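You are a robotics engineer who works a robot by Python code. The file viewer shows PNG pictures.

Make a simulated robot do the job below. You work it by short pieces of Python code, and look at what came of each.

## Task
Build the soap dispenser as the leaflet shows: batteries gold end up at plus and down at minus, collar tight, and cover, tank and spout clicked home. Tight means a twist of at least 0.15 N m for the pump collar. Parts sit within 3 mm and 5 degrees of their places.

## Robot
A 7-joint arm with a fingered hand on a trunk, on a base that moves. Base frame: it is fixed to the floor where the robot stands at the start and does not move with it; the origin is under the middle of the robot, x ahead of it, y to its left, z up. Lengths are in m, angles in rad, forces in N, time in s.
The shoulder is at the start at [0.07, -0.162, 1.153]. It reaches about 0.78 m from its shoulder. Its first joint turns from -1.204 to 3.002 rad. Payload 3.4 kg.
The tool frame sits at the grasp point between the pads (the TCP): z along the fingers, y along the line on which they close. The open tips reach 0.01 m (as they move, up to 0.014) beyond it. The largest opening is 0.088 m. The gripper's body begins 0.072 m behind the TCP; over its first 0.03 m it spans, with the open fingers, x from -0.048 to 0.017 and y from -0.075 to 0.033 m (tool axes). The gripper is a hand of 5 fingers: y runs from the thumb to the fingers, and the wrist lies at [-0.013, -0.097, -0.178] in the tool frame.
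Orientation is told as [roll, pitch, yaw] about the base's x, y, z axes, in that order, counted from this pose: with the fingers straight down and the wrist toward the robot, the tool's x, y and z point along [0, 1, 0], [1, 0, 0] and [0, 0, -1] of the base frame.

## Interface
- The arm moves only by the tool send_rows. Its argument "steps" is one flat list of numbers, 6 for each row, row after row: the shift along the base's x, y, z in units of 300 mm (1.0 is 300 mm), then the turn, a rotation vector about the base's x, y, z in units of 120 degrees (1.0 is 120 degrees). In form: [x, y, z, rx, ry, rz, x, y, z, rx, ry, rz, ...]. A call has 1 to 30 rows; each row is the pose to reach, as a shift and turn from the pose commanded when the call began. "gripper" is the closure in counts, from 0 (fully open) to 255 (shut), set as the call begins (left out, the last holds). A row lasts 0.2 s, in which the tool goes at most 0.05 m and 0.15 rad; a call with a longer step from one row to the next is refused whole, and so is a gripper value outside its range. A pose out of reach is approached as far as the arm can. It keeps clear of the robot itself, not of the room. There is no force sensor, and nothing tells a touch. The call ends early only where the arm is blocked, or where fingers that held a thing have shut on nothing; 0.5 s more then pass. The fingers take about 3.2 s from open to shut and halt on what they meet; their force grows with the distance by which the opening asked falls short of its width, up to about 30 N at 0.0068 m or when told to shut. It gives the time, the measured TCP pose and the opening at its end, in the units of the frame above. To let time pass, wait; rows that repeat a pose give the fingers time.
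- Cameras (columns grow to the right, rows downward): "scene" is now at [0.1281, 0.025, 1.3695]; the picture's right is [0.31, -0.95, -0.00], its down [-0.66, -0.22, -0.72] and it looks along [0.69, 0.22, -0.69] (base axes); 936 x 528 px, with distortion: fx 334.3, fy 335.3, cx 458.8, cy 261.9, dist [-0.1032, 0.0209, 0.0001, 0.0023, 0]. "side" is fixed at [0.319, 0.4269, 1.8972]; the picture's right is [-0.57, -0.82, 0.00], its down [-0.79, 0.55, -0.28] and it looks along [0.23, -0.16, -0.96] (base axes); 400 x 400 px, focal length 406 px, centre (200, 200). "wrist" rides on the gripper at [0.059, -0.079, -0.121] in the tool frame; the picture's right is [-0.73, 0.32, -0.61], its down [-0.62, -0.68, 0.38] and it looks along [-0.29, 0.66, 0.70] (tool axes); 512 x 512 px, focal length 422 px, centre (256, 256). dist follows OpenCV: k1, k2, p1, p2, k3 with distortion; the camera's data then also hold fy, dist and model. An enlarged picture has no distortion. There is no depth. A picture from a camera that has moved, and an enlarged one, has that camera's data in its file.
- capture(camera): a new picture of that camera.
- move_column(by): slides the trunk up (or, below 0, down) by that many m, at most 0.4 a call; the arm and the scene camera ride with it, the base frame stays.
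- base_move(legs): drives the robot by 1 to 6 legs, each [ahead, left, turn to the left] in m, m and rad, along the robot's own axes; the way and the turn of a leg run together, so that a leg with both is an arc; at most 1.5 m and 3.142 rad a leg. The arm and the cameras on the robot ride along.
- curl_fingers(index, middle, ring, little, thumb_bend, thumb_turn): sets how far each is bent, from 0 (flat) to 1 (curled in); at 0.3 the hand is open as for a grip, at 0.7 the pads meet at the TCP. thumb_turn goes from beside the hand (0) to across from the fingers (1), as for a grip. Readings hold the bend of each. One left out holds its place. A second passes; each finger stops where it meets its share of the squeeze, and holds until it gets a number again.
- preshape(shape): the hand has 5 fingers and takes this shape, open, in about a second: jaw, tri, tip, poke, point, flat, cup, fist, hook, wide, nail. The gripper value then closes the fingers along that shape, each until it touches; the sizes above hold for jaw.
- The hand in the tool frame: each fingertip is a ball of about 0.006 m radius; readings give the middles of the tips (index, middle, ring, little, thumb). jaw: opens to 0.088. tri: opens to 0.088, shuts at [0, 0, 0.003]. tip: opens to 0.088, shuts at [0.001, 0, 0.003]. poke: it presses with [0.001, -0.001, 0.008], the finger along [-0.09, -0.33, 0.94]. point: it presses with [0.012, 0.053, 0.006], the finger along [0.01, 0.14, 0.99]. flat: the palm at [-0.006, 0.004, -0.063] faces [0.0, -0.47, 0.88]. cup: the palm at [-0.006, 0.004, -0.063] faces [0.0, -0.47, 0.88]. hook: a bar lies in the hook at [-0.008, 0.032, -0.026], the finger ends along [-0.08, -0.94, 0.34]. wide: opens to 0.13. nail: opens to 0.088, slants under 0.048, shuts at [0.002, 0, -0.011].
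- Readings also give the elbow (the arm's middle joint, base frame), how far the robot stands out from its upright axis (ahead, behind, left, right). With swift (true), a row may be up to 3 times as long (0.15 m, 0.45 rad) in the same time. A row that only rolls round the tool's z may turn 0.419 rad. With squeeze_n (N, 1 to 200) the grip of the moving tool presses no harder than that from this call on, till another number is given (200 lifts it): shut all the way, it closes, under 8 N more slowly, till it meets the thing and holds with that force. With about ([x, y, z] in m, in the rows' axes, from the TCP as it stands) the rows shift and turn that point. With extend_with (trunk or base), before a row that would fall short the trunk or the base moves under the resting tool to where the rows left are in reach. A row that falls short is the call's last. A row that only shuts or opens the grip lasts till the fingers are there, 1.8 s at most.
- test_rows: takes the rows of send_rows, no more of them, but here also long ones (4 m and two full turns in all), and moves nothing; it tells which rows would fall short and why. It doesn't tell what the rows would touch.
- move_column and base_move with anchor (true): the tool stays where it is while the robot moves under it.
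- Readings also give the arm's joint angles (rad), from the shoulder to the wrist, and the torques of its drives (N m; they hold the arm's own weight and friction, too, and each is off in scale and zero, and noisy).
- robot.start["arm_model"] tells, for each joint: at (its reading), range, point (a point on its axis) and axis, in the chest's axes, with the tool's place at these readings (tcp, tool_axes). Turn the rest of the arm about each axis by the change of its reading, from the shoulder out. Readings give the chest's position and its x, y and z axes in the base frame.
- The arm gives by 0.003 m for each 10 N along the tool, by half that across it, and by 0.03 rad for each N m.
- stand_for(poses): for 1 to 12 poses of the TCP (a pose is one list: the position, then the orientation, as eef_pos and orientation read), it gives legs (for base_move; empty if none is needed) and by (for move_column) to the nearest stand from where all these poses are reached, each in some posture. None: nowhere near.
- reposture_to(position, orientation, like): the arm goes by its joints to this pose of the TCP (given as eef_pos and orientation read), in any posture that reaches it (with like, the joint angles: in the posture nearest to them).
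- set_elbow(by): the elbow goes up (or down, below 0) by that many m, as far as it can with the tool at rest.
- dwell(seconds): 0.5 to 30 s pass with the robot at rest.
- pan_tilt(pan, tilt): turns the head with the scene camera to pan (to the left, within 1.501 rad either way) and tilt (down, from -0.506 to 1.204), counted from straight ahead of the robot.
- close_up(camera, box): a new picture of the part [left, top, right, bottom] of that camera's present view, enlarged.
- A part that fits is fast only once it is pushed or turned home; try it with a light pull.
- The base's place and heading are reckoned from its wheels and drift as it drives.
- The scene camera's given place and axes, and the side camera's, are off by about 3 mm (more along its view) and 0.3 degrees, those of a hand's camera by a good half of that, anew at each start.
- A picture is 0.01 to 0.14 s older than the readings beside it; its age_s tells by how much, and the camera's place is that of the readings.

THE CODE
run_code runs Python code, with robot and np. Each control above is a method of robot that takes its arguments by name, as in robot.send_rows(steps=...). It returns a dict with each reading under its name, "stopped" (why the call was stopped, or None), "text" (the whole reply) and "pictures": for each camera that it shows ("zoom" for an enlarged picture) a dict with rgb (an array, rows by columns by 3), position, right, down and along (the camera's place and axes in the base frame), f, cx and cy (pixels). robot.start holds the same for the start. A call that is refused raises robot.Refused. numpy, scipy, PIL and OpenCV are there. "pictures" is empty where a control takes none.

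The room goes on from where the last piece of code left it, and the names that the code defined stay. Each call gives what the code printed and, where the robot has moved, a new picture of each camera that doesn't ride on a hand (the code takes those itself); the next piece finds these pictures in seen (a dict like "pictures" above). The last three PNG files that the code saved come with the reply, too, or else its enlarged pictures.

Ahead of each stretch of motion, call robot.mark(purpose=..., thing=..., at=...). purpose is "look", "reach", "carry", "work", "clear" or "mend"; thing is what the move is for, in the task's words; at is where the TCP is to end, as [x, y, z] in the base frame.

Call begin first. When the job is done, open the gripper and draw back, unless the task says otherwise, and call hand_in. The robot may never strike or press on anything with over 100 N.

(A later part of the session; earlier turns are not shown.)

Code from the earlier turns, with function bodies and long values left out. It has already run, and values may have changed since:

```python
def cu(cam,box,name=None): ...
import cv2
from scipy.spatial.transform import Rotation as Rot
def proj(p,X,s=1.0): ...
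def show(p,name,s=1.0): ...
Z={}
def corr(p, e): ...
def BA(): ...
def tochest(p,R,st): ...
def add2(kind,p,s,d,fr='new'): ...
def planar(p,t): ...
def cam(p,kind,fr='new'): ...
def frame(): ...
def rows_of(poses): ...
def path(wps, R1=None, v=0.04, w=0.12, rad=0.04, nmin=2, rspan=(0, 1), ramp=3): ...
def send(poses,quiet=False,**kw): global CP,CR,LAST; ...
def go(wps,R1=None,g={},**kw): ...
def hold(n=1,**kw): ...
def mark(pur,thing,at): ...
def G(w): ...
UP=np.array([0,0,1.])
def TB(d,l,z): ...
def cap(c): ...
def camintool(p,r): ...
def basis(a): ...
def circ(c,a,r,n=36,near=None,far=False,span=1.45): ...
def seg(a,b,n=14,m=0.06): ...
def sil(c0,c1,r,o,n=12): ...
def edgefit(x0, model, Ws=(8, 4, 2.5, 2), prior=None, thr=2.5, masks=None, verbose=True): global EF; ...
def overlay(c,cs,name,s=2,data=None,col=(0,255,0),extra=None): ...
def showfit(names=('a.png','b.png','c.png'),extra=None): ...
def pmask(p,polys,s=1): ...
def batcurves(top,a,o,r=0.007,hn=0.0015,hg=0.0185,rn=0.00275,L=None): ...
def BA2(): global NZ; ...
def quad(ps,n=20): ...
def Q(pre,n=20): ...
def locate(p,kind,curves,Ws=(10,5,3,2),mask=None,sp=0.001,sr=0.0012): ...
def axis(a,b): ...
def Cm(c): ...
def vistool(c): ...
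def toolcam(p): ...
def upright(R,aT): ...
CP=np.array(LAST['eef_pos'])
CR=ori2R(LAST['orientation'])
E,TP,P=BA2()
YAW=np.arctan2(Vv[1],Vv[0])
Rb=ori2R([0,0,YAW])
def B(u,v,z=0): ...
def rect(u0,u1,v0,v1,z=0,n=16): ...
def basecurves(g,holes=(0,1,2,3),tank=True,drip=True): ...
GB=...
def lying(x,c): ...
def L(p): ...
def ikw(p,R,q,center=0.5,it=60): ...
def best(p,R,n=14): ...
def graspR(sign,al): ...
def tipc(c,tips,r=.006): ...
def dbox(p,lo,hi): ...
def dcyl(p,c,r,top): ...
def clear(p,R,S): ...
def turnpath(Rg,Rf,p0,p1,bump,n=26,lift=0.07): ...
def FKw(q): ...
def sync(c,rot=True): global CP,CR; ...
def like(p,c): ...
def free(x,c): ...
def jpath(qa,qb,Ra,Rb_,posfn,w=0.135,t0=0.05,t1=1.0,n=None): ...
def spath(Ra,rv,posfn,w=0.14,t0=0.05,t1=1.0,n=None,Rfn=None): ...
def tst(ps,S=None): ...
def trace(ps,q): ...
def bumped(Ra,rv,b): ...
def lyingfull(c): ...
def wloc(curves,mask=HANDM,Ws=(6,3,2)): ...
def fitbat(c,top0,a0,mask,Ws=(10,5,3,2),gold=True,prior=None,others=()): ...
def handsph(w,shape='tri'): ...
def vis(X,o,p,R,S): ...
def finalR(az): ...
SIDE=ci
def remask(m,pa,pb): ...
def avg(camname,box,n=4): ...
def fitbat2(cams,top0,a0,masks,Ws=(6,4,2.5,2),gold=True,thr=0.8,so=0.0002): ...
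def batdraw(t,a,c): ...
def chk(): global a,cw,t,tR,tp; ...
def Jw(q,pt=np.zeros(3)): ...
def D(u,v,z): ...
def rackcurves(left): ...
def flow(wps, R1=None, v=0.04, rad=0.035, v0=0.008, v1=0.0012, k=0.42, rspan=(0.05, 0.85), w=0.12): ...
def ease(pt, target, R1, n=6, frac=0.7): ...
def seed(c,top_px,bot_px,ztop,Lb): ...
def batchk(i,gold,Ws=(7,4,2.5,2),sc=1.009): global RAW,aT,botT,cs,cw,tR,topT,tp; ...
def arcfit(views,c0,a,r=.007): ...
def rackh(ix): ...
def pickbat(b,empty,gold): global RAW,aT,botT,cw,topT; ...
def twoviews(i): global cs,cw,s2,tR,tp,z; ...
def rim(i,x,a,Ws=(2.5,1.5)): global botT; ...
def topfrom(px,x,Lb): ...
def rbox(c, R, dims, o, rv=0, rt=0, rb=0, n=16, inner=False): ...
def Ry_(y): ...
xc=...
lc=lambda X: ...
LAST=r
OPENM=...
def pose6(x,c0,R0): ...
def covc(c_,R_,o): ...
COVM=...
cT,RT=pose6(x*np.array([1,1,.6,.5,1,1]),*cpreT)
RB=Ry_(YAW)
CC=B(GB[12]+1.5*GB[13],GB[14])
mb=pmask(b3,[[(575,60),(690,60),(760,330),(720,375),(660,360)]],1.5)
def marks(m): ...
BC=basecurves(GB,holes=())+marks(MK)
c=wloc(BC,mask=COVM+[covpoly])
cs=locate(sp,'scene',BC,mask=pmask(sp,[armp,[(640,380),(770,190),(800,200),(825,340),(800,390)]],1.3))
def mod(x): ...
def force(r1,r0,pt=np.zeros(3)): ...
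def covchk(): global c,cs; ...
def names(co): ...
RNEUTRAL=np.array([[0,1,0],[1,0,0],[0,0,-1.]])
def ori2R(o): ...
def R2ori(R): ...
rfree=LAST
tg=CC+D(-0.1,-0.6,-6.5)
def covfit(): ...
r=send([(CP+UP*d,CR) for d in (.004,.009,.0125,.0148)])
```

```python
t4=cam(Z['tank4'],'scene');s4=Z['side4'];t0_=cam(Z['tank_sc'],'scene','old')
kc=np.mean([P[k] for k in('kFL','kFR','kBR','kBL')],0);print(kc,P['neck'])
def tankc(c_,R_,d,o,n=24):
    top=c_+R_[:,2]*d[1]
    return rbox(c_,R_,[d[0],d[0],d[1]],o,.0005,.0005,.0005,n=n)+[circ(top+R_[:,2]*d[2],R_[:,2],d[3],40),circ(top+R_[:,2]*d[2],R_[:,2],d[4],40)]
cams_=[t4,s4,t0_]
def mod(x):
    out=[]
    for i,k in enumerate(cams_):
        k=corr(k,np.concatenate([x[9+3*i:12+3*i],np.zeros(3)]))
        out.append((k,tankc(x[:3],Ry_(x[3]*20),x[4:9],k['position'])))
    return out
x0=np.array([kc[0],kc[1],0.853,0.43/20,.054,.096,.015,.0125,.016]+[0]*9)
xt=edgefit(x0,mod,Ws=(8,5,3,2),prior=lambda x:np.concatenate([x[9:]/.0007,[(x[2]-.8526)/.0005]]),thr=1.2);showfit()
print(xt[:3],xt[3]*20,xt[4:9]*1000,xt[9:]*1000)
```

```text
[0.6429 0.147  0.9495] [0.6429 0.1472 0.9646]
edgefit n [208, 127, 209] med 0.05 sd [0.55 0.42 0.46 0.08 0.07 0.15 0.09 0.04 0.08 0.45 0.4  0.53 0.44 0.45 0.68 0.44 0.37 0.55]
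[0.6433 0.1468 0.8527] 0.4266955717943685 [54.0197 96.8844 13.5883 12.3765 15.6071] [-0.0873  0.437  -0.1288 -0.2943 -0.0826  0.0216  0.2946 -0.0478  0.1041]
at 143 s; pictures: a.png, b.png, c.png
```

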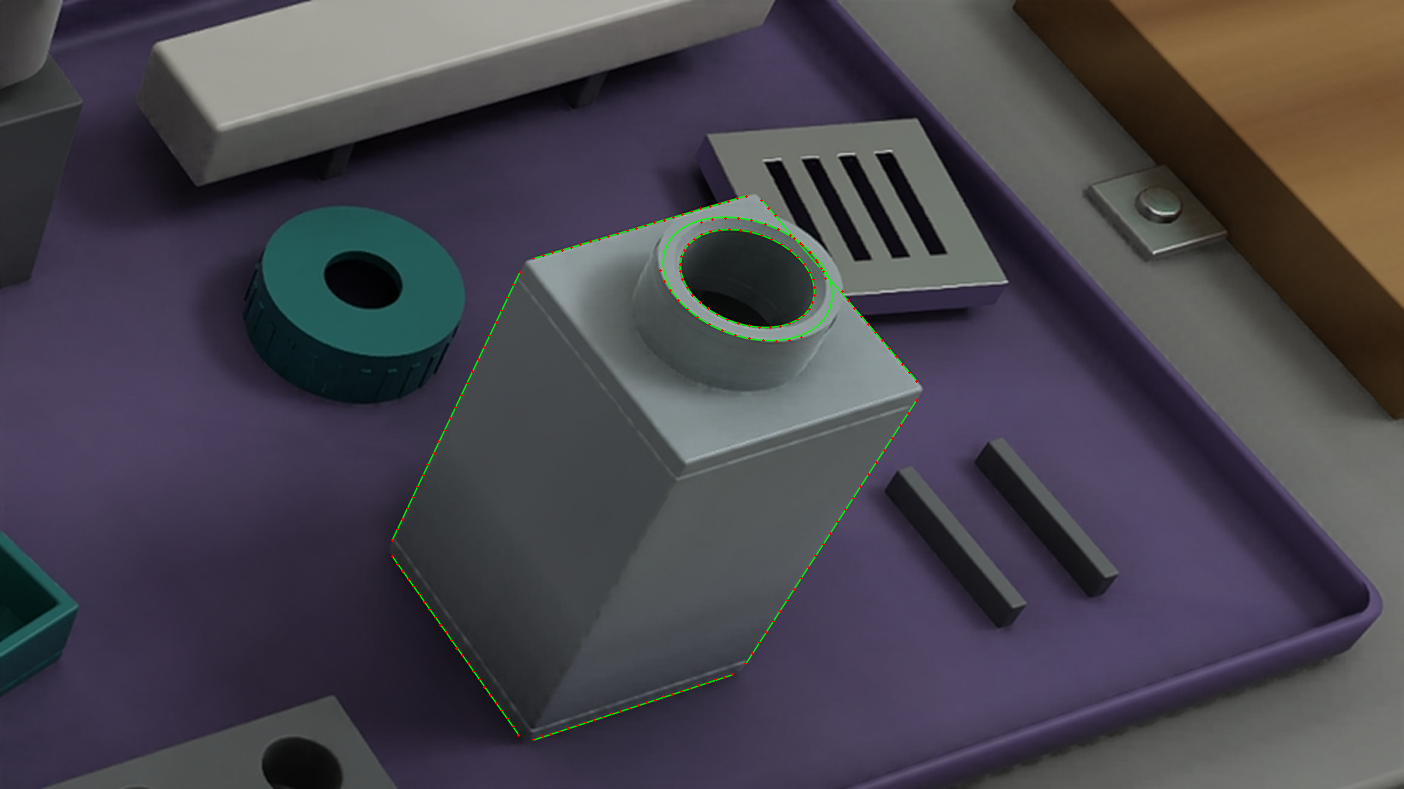

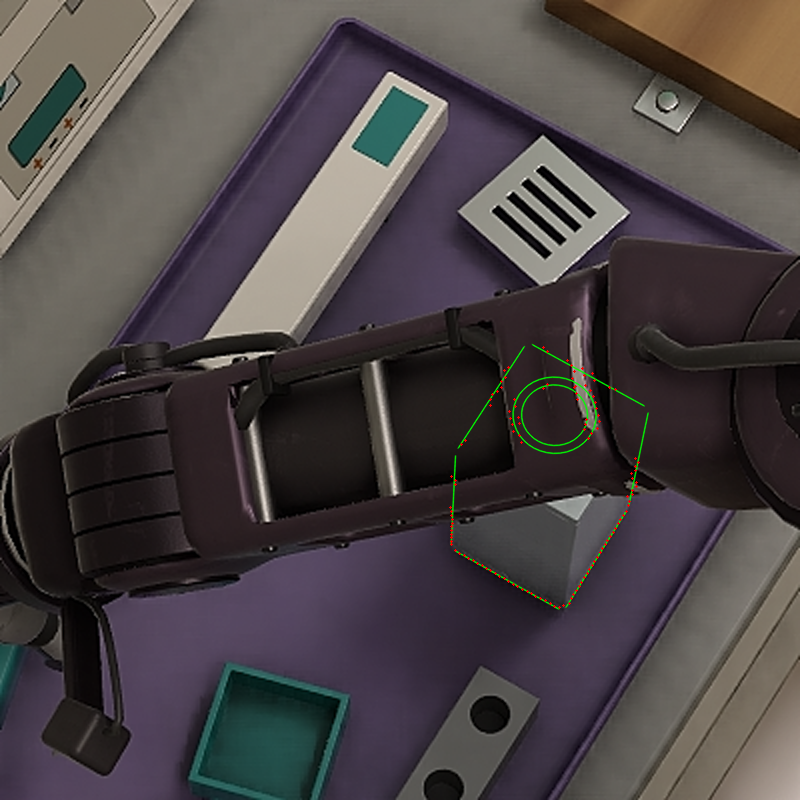

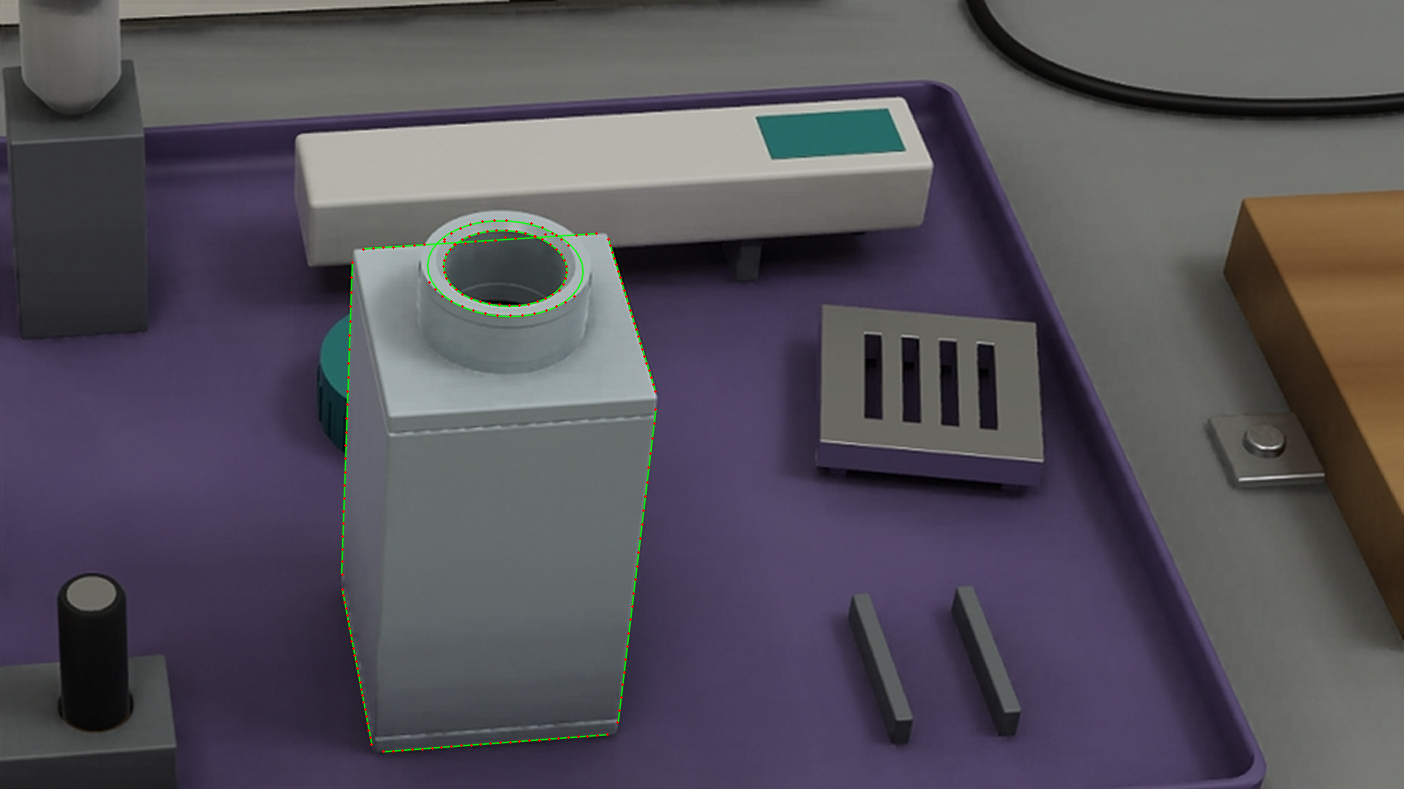

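```python
TK=xt[:3].copy();RK=Ry_(xt[3]*20);TD=np.array([.054,.0969,.0142,.0124,.017])
Rg=ori2R([0,0,xt[3]*20])
pg=TK+RK@np.array([0.002,0.002,TD[1]-0.0075])
mark('clear','cover',CP-UP*.001)
send([(CP-UP*.001,CR)]*2,gripper=G(0.036),squeeze_n=12)
hov=pg+UP*0.022
ps=flow([CP+D(0,-5,65),B(0.2,-0.005,0.10),hov+UP*0.04,hov],Rg,v=0.045,rad=[0.04,0.05,0.035],v1=0.005,rspan=(0.25,0.9))
tst(ps,handsph(.06,'tri'));print([L(p).round(0).tolist() for p,R in ps],L(P['ptop']))
```

```text
t 144.4 cmd [0.4678 0.6307 0.9086] err mm [0.  0.3 0.7] rot [-0.    -0.002  0.001] w 0.034 tq [12.06, -0.16, 3.57, 0.09, -0.46, -0.2, 0.02]
20 every row is in reach [(55.8, 9), (15.9, 18), (15.7, 21)]
[[66.0, 27.0, 26.0], [66.0, 26.0, 39.0], [68.0, 25.0, 59.0], [88.0, 19.0, 83.0], [131.0, 10.0, 91.0], [175.0, 1.0, 96.0], [219.0, -4.0, 100.0], [264.0, -4.0, 102.0], [309.0, -3.0, 104.0], [354.0, -3.0, 105.0], [399.0, -2.0, 107.0], [444.0, -2.0, 109.0], [489.0, -1.0, 110.0], [534.0, -0.0, 112.0], [565.0, 0.0, 110.0], [578.0, 0.0, 98.0], [581.0, 0.0, 88.0], [582.0, 0.0, 82.0], [582.0, 0.0, 77.0], [582.0, 0.0, 73.0]] [497.8594 135.706   93.2797]
at 144 s; pictures: scene, side
```

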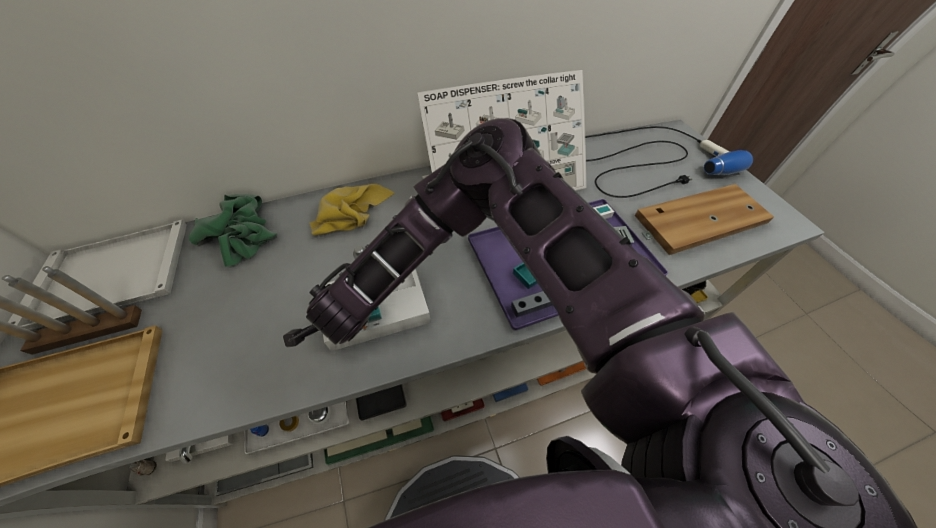

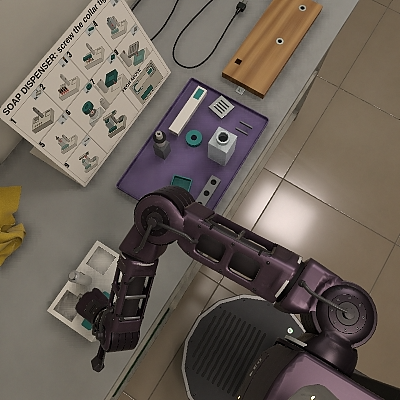

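```python
mark('reach','tank',pg)
hov=pg+UP*0.012
ps=flow([CP+D(0,-5,65),B(0.2,-0.005,0.10),hov+UP*0.05,hov],Rg,v=0.045,rad=[0.04,0.05,0.035],v1=0.005,rspan=(0.25,0.9))
r=send(ps,gripper=G(0.072));print(r['fingertips'],r['joint angles'])
c=wloc(lambda c:tankc(TK,RK,TD,c['position']),mask=OPENM,Ws=(8,4,2));showfit(['a.png'])
tp,tR=vistool(c);print(RK.T@(tp-TK)*1000)
Z['base5']=locate(avg('scene',[300,235,445,355],4),'scene',BC,mask=mb);overlay(Z['base5'],rbox(CC,RB,xc[4:7],Z['base5']['position'],.003,.003,.0005),'b.png',1.5)
show(cu('scene',[550,190,680,300]),'c.png',1.2)
```

```text
t 149.6 cmd [0.646  0.1458 0.9541] err mm [-1.9 -0.4  0.2] rot [0.003 0.001 0.004] w 0.0727 tq [4.93, -2.14, 4.61, 0.46, -0.08, 0.42, 0.02]
[[0.0083, 0.0424, 0.0036], [-0.0065, 0.0419, 0.0025], [-0.0213, -0.0058, -0.0464], [-0.0305, -0.0075, -0.0522], [0.0005, -0.0433, 0.0028]] [1.724, 1.623, -2.142, 1.745, 1.302, -0.529, 0.281]
edgefit n [154] med 0.24 sd [0.18 0.19 0.32 1.01 1.06 1.01]
 loc wrist [-0.9  0.2 -0.2 -0.5 -0.4 -0.5]
 vis-cmd [-0.8 -1.1 -0.4]  vis-read (tool) [-1.1  0.7  0.6]
[  2.6922   0.8043 101.0367]
edgefit n [400] med 0.0 sd [0.51 0.52 0.29 0.74 0.75 0.53]
 loc scene [-0.2  0.1 -0.  -0.3  0.   0.3]
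at 150 s; pictures: scene, side, a.png, b.png, c.png
```

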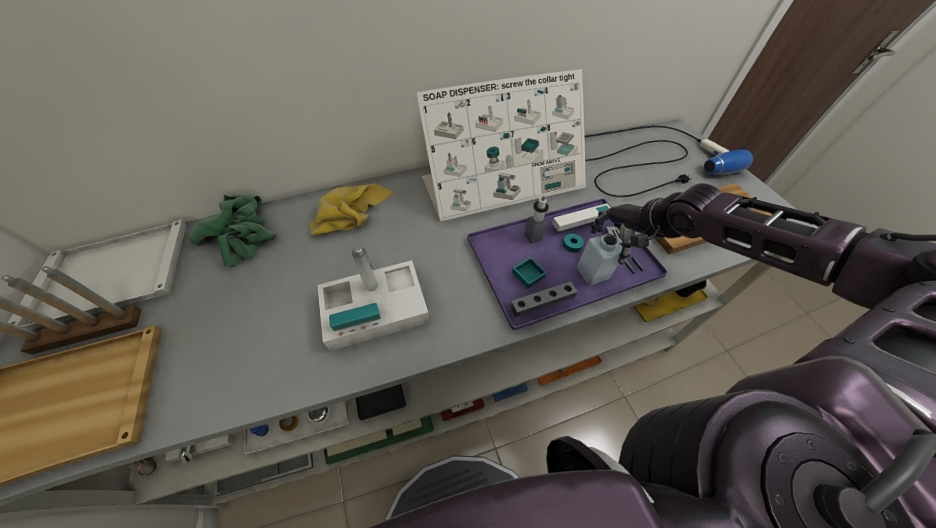

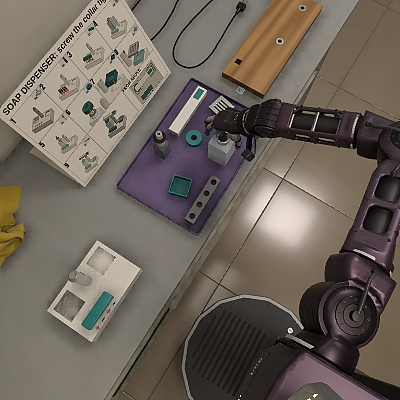

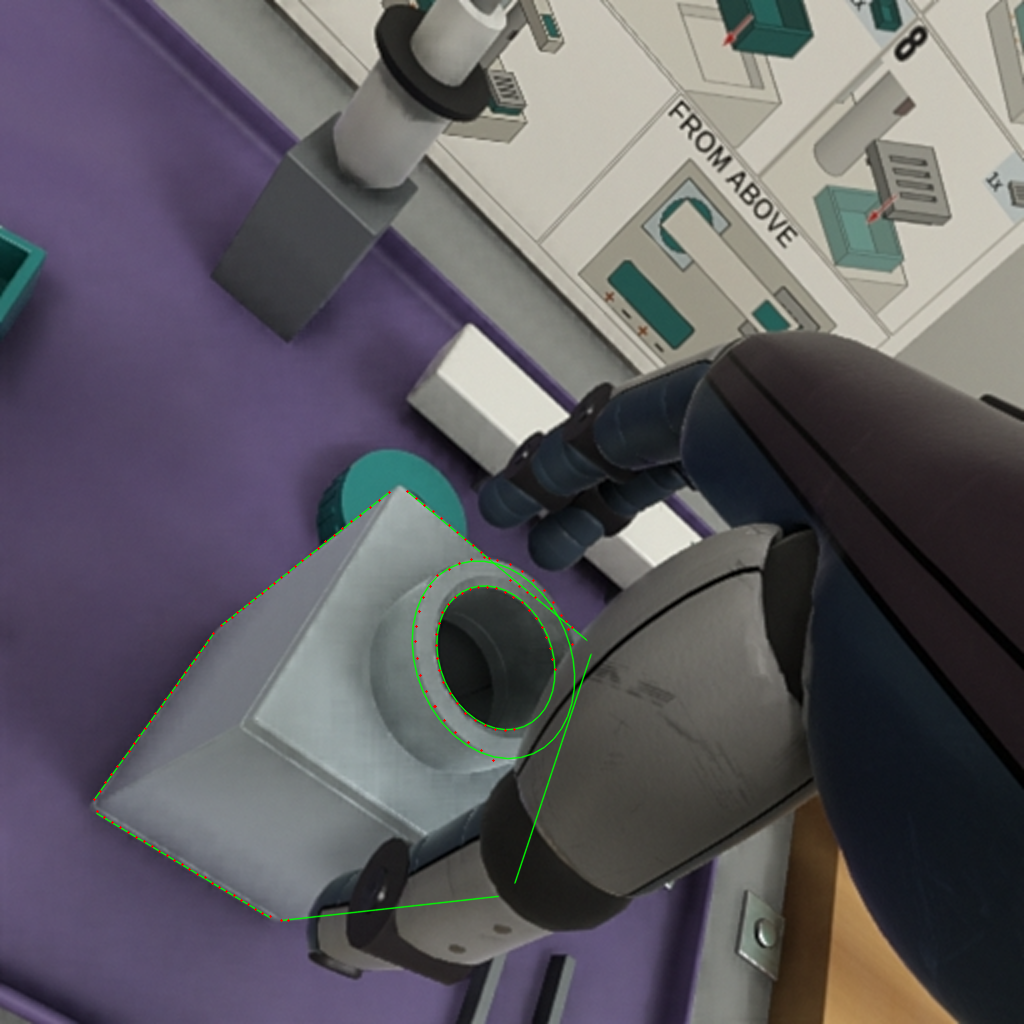

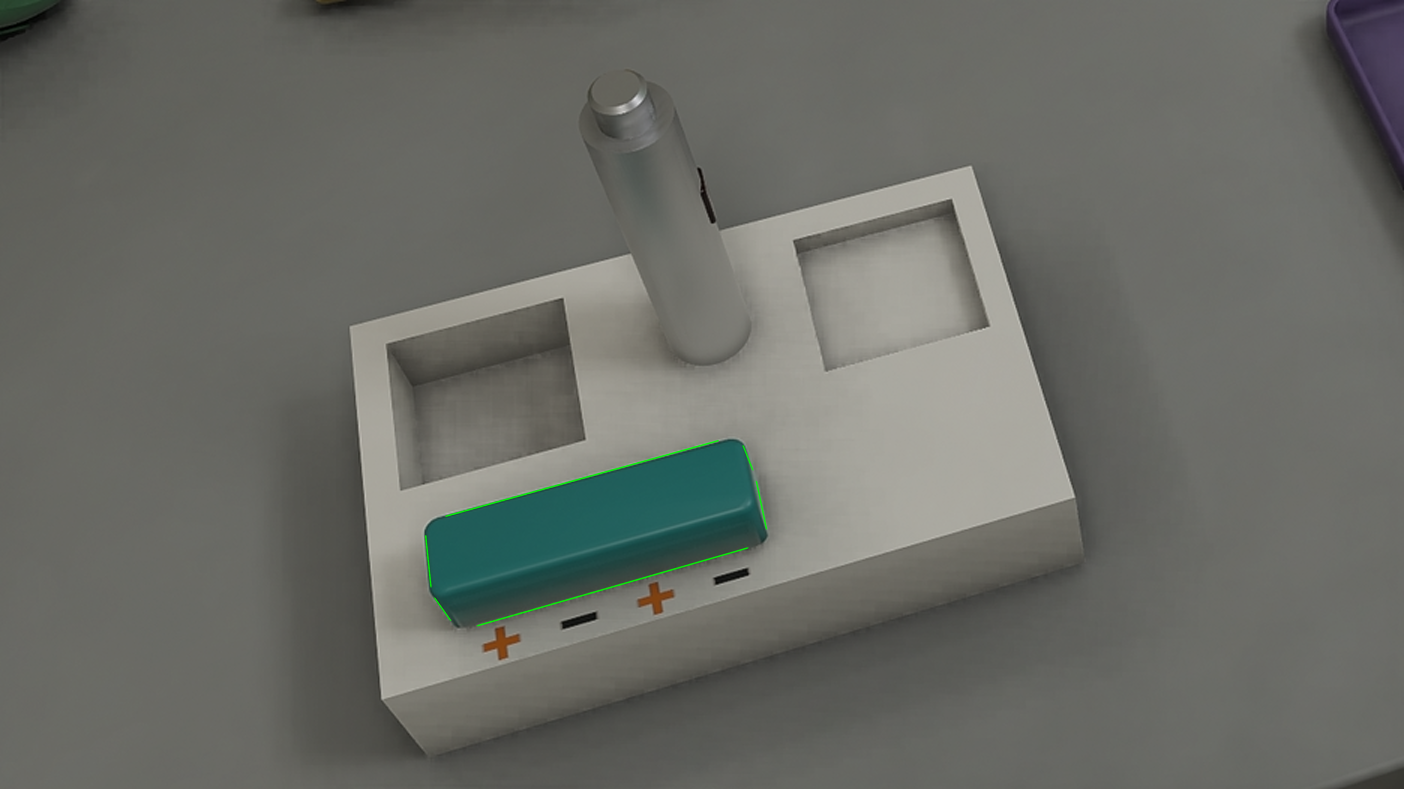

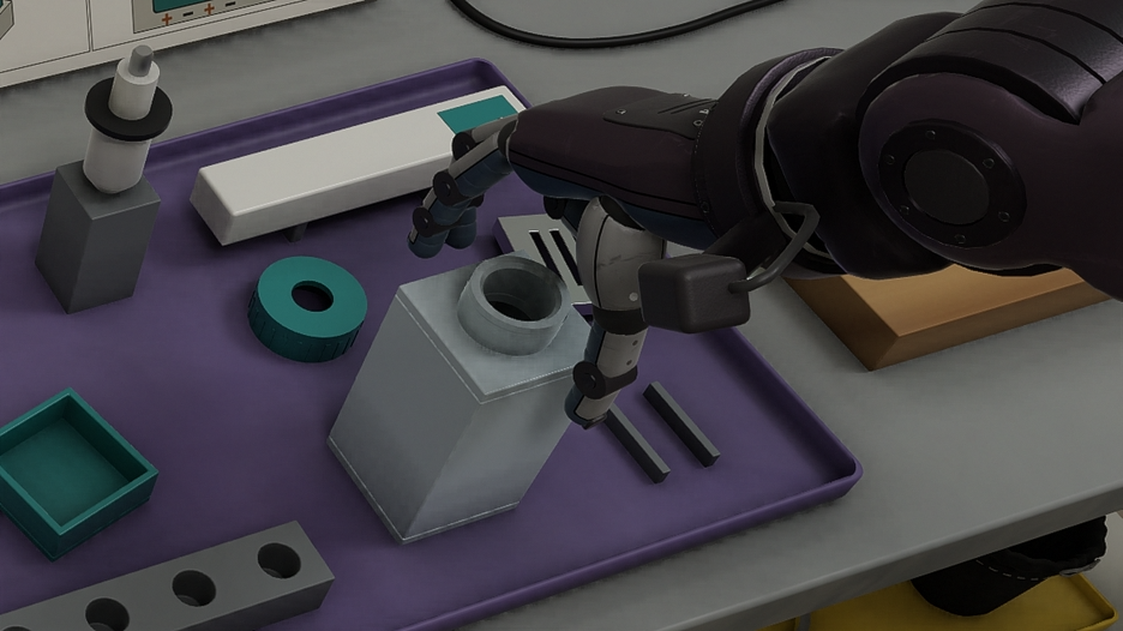

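```python
Z['pump5']=cam(avg('scene',[500,185,590,255],4),'scene');Z['pump5s']=like(avg('side',[140,105,210,175],4),SIDE);Z['pump5w']=c
Z['drip5s']=like(avg('side',[150,155,220,225],4),SIDE)
sync(c)
send(ease(np.zeros(3),pg,Rg,n=3,frac=0.7),gripper=G(0.060))
r=hold(2,gripper=G(0.047),squeeze_n=14);print(r['fingertips'])
TANKM=[[(300,1024),(310,860),(380,790),(480,780),(520,730),(560,620),(450,520),(500,450),(600,380),(740,320),(850,330),(1024,390),(1024,1024),(930,1024),(800,820),(600,950),(420,1024)]]
w=cap('wrist');c=cam(w,'wrist');show(w,'a.png',2)
wt=toolcam(w);kT0=(CR.T@(TK-CP),CR.T@RK)
x=edgefit(np.zeros(6),lambda x:[(wt,tankc(*pose6(x,*kT0),TD,wt['position']))],Ws=(8,4,2,2),prior=lambda x:x/0.002,masks=[pmask(w,TANKM,2)],thr=1.5);showfit(['a.png'])
print(x[:3]*1000,x[3:]*20,kT0[0]);kT,kR=pose6(x,*kT0)
show(cu('scene',[550,190,680,300]),'c.png',1.2)
```

```text
sync mm [-0.8 -1.1 -0.4] [0.0021 0.001  0.0007]
t 150.7 cmd [0.646  0.1458 0.9421] err mm [-0.4  0.3  0.5] rot [0.003 0.001 0.004] w 0.061 tq [4.3, -1.26, 4.41, 0.13, -0.08, 0.56, 0.03]
t 152.0 cmd [0.646  0.1458 0.9421] err mm [-0.3  0.2  0.3] rot [0.003 0.001 0.004] w 0.0478 tq [4.57, -2.15, 4.67, 0.14, -0.1, 0.57, 0.03]
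[[0.0078, 0.0306, 0.0028], [-0.0073, 0.0296, 0.002], [-0.0212, -0.0061, -0.0511], [-0.0304, -0.0058, -0.0556], [0.0003, -0.0315, 0.0033]]
edgefit n [99] med 0.2 sd [0.1  0.15 0.55 0.14 0.09 0.18]
[ 0.8368 -0.0176 -0.5023] [-0.0044 -0.0035  0.0097] [ 0.002  -0.002   0.0894]
at 152 s; pictures: scene, side, a.png, c.png
```

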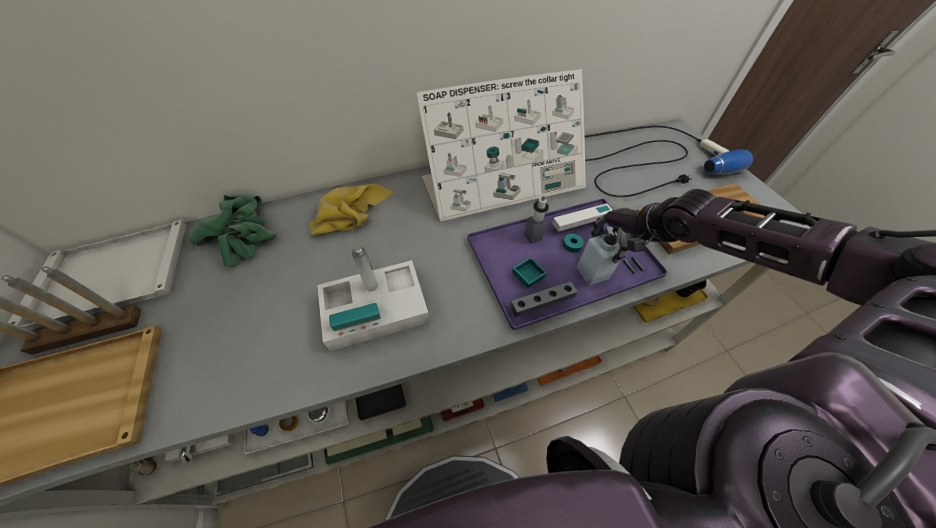

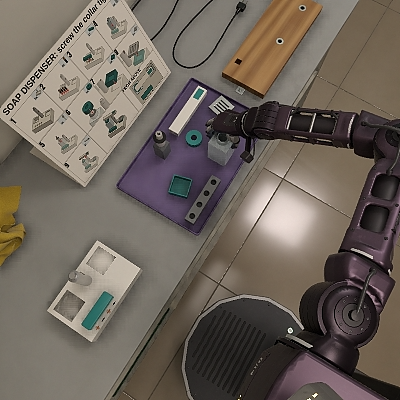

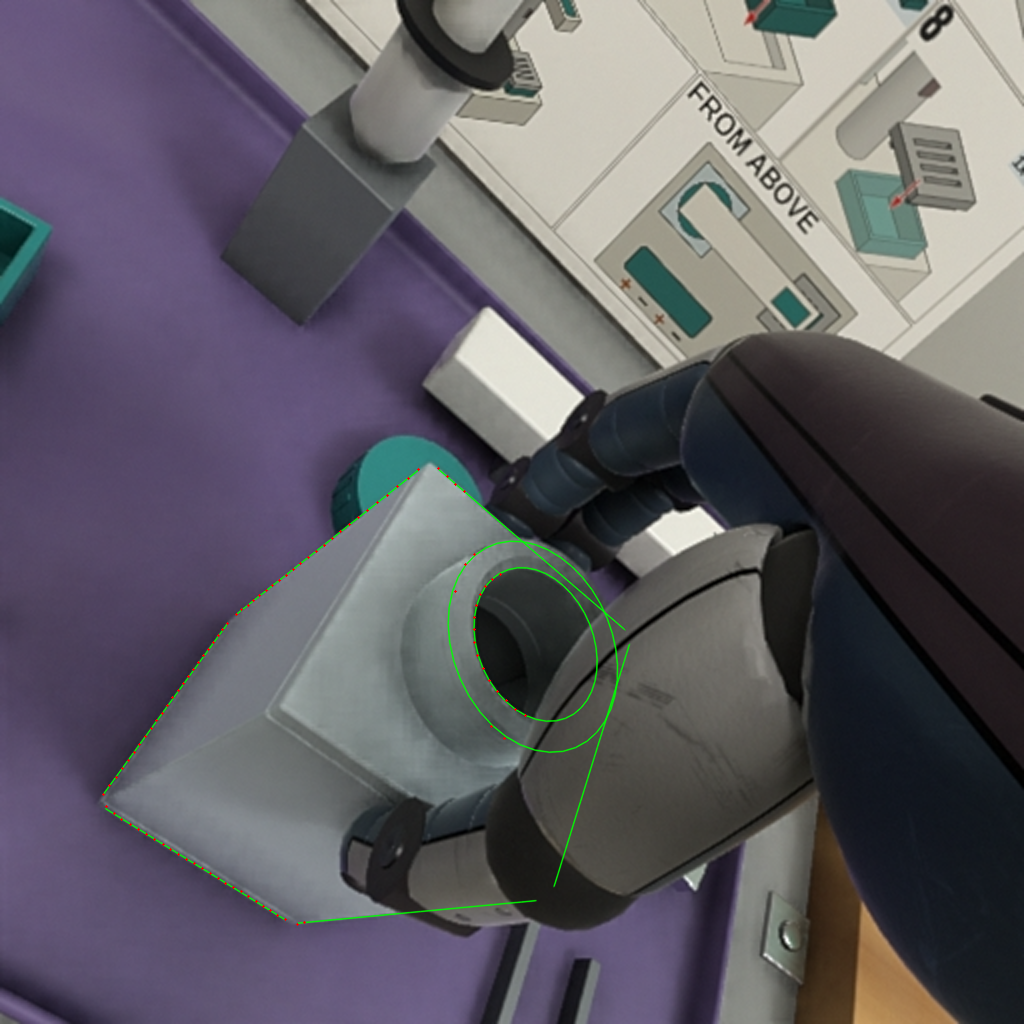

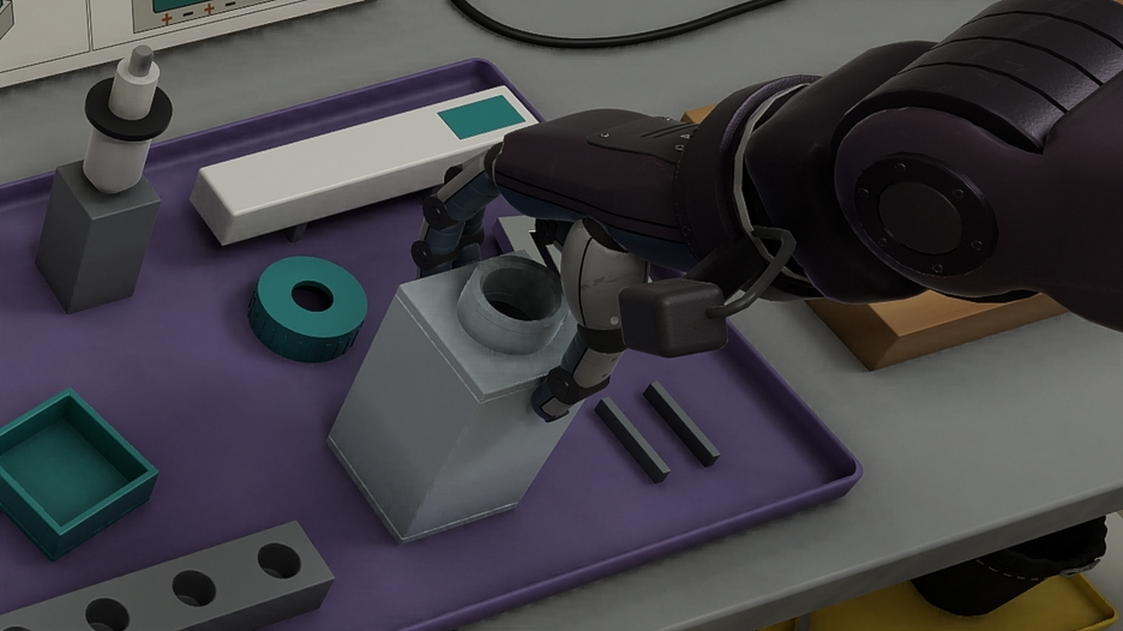

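```python
KC=B((GB[4]+GB[5])/2,(GB[6]+GB[7])/2)
R1=RB@kR.T;off=-R1@kT
p1=KC+UP*0.008+off-np.array([.0003,.001,0])
ps=flow([CP+D(-3,0,85),B(0.20,0.008,0.050)+off,B(0.045,0.025,0.048)+off,p1+UP*0.034,p1],R1,v=0.04,rad=[0.045,0.05,0.04,0.025],v1=0.003,rspan=(0.12,0.7))
tst(ps,handsph(.054,'tri'))
print([L(p+R@kT).round(0).tolist() for p,R in ps])
print(min(dbox((R@kR).T[None].dot(B(.108,.094,.08)-(p+R@kT)),[-.027,-.027,0],[.027,.027,.097])[0] for p,R in ps)-.013)
```

```text
24 every row is in reach [(89.5, 9), (86.0, 9), (19.0, 45)]
[[579.0, -2.0, -30.0], [579.0, -2.0, -17.0], [578.0, -2.0, 4.0], [567.0, -1.0, 34.0], [531.0, -1.0, 48.0], [491.0, 1.0, 48.0], [451.0, 2.0, 48.0], [411.0, 3.0, 49.0], [371.0, 4.0, 49.0], [331.0, 5.0, 49.0], [291.0, 6.0, 49.0], [251.0, 7.0, 50.0], [211.0, 8.0, 50.0], [171.0, 11.0, 50.0], [131.0, 16.0, 49.0], [92.0, 20.0, 49.0], [54.0, 32.0, 47.0], [41.0, 67.0, 44.0], [39.0, 87.0, 37.0], [39.0, 92.0, 26.0], [39.0, 93.0, 18.0], [39.0, 93.0, 14.0], [39.0, 93.0, 11.0], [39.0, 93.0, 8.0]]
0.0269020892531507
at 152 s; pictures: scene, side
```

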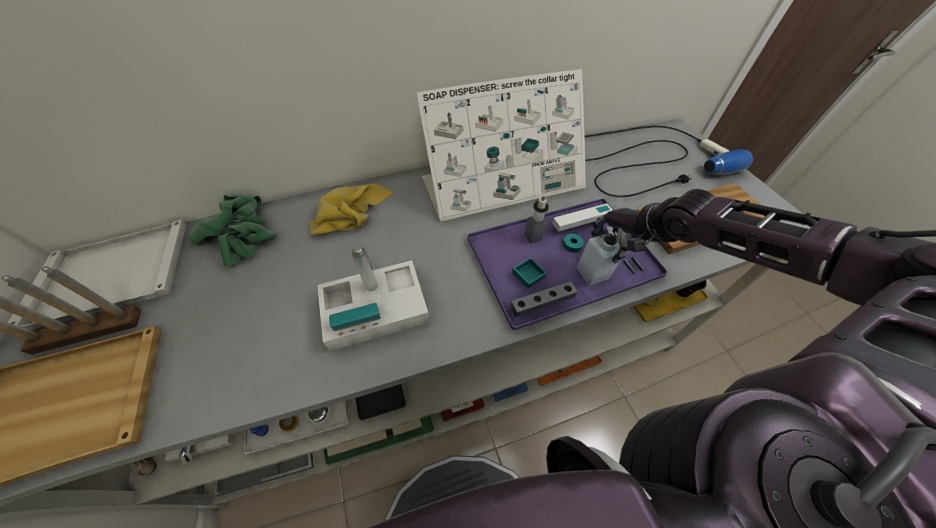

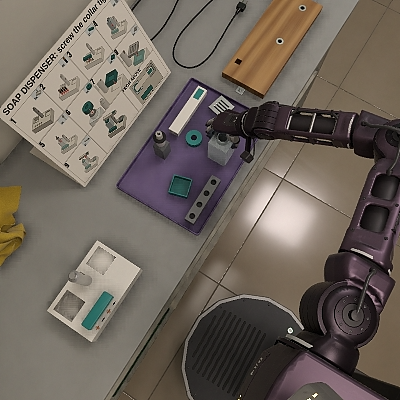

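```python
mark('carry','tank',KC-UP*.024+off)
ps=flow([CP+D(-3,0,85),B(0.20,0.008,0.050)+off,B(0.045,0.025,0.048)+off,p1+UP*0.034,p1],R1,v=0.036,v0=0.004,rad=[0.045,0.05,0.04,0.025],v1=0.003,rspan=(0.12,0.7))
r=send(ps,gripper=G(0.0435),squeeze_n=16);print(r['fingertips'])
w=cap('wrist');show(w,'a.png',2);show(cu('scene',[280,220,420,340]),'b.png',1.3);show(cu('side',[30,240,130,340]),'c.png',2.5)
```

```text
t 158.4 cmd [0.5203 0.6799 0.9876] err mm [1.4 2.5 0.4] rot [-0.001  0.003 -0.002] w 0.0464 tq [14.14, 0.92, 4.22, -0.69, -0.57, -0.15, 0.05]
[[0.0078, 0.0306, 0.0028], [-0.0073, 0.0296, 0.002], [-0.0208, -0.0043, -0.0549], [-0.031, -0.0049, -0.0591], [0.0, -0.0322, 0.0022]]
at 158 s; pictures: scene, side, a.png, b.png, c.png
```

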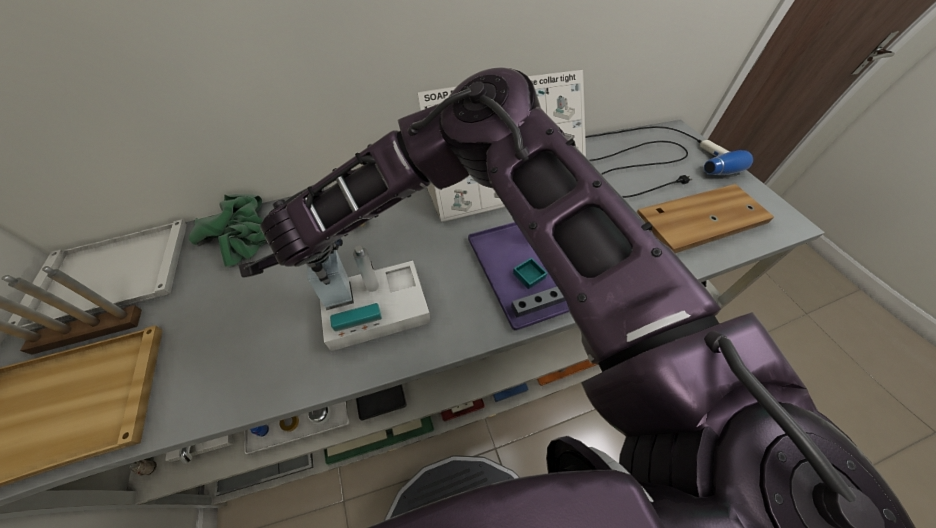

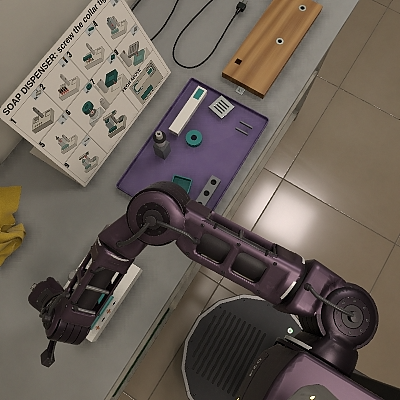

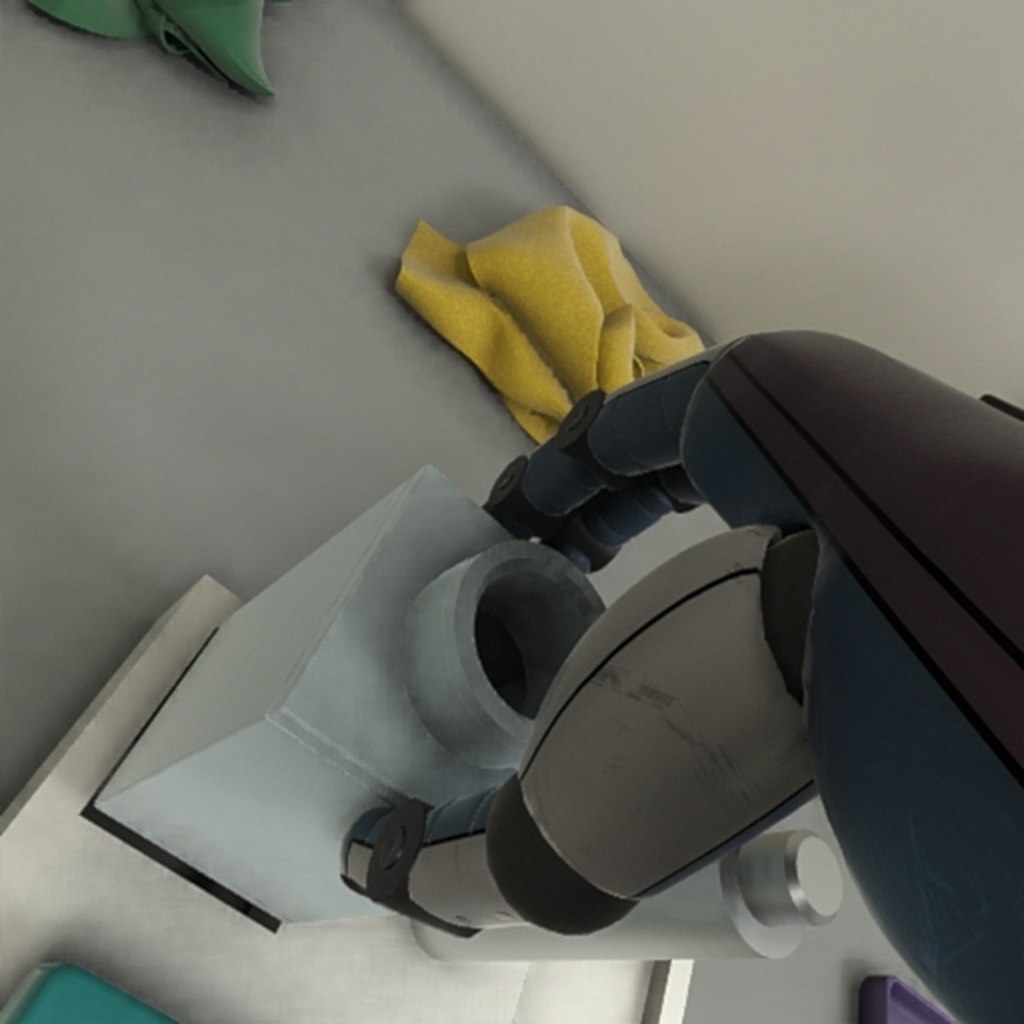

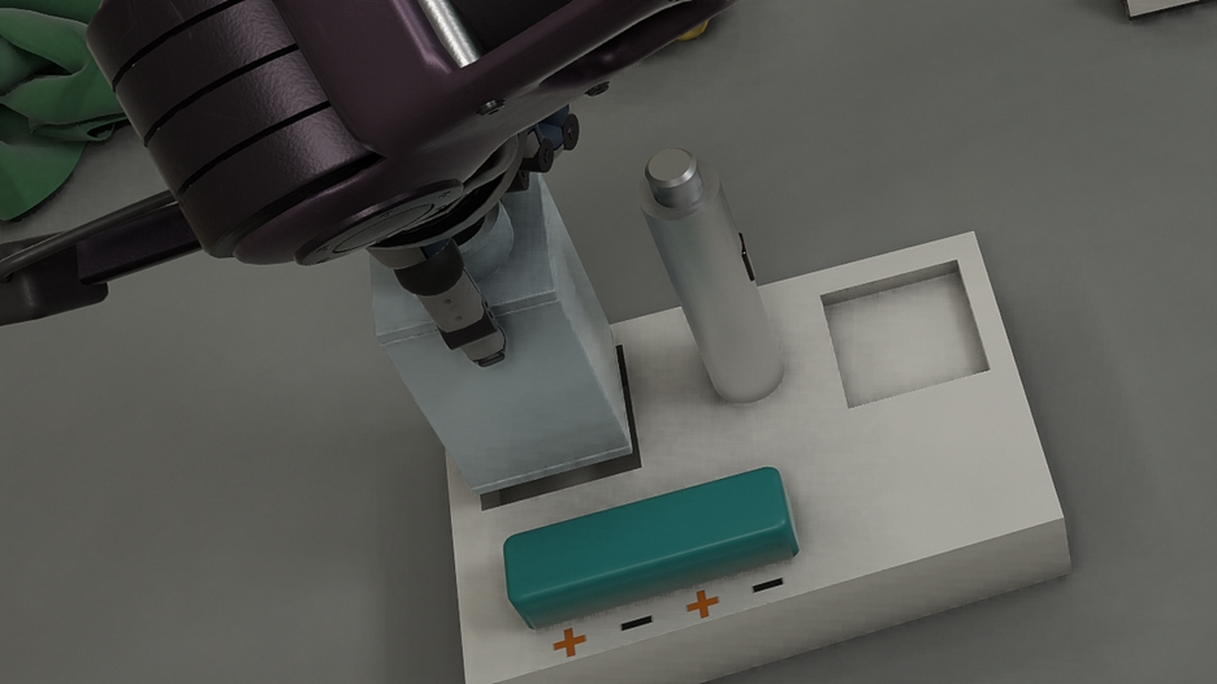

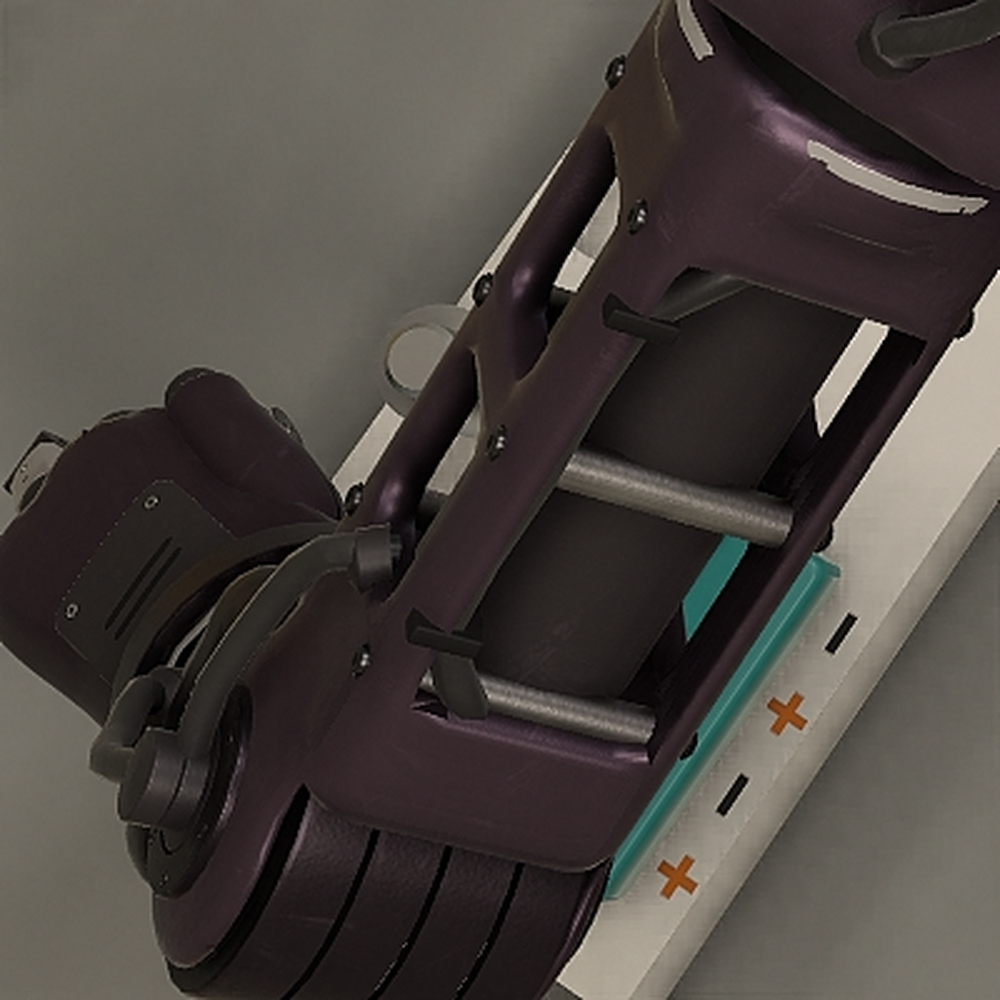

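```python
def boxpts(c_,R_,d): return c_+np.array([[a*d[0]/2,b*d[1]/2,h*d[2]] for a in(-1,1) for b in(-1,1) for h in(0,1)])@R_.T
def cylpts(c_,a_,r_,h_): return np.vstack([circ(c_,a_,r_,20),circ(c_+a_*h_,a_,r_,20)])
def hullmask(k,sets,grow=3):
    m=np.zeros(k['rgb'].shape[:2],np.uint8)
    for s_ in sets:
        s_=s_[(s_-k['position'])@k['along']>0.02]
        if len(s_)>2: cv2.fillConvexPoly(m,cv2.convexHull(np.round(proj(k,s_)-.5).astype(np.int32)),1)
    if grow>0:m=cv2.dilate(m,cv2.getStructuringElement(cv2.MORPH_ELLIPSE,(2*grow+1,2*grow+1)))
    return m>0
STAT=[cylpts(B(.108,.094),UP,.0135,.119),boxpts(CC,RB,xc[4:7])]
SBOX=[280,220,420,340]
def tankchk(armpoly,Ws=(5,3,2,2)):
    global c,cs,kT,kR,kpos,krot
    w=cap('wrist');c_=cam(w,'wrist');tp,tR=vistool(c_);g=(tp+tR@kT,tR@kR);hs=[boxpts(*g,[.054,.054,.097])]
    hm=pmask(w,TANKM,2)
    c=locate(w,'wrist',BC+PINC,mask=hm|hullmask(c_,hs+[cylpts(B(.108,.094),UP,.0135,.09)],2),Ws=(4,2.5,2))
    s_=avg('scene',SBOX,3);sm=pmask(s_,armpoly,1.3)
    cs=locate(s_,'scene',BC,mask=sm|hullmask(cam(s_,'scene'),hs+STAT,3),Ws=(5,3,2))
    tp,tR=vistool(c);g=(tp+tR@kT,tR@kR);print('pred',L(g[0])-L(KC),Rot.from_matrix(RB.T@g[1]).as_rotvec())
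    y=edgefit(np.zeros(6),lambda y:[(k,tankc(*pose6(y,*g),TD,k['position'])[:-1]) for k in (c,cs)],Ws=Ws,prior=lambda y:y/0.001,masks=[hm,sm],thr=1.5)
    showfit(['a.png','b.png'],extra=BC)
    kpos,krot=pose6(y,*g);print('fit',L(kpos)-L(KC),Rot.from_matrix(RB.T@krot).as_rotvec())
    return tR.T@(kpos-tp),tR.T@krot
PINC=[]
ARM1=[[(0,330),(0,230),(150,170),(80,0),(750,0),(590,150),(545,180),(480,240),(520,370),(470,375),(390,275),(200,270)]]
kT1,kR1=tankchk(ARM1);print(kT1,kT)
```

```text
edgefit n [72] med 0.02 sd [0.34 0.26 0.29 1.14 1.12 1.15]
 loc wrist [ 0.1 -1.1  0.7  0.5 -0.   0.1]
edgefit n [334] med 0.01 sd [0.55 0.55 0.29 0.78 0.81 0.6 ]
 loc scene [-0.1  0.   0.  -0.3 -0.   0.4]
pred [0.184  1.1373 8.3163] [-0.0003  0.0003 -0.0037]
edgefit n [93, 104] med 0.25 sd [0.1  0.09 0.22 0.07 0.09 0.13]
fit [-0.3756  0.5455  7.6819] [-0.0071  0.0108  0.0064]
[ 0.0034 -0.0026  0.0895] [ 0.0028 -0.002   0.0889]
at 158 s; pictures: a.png, b.png
```

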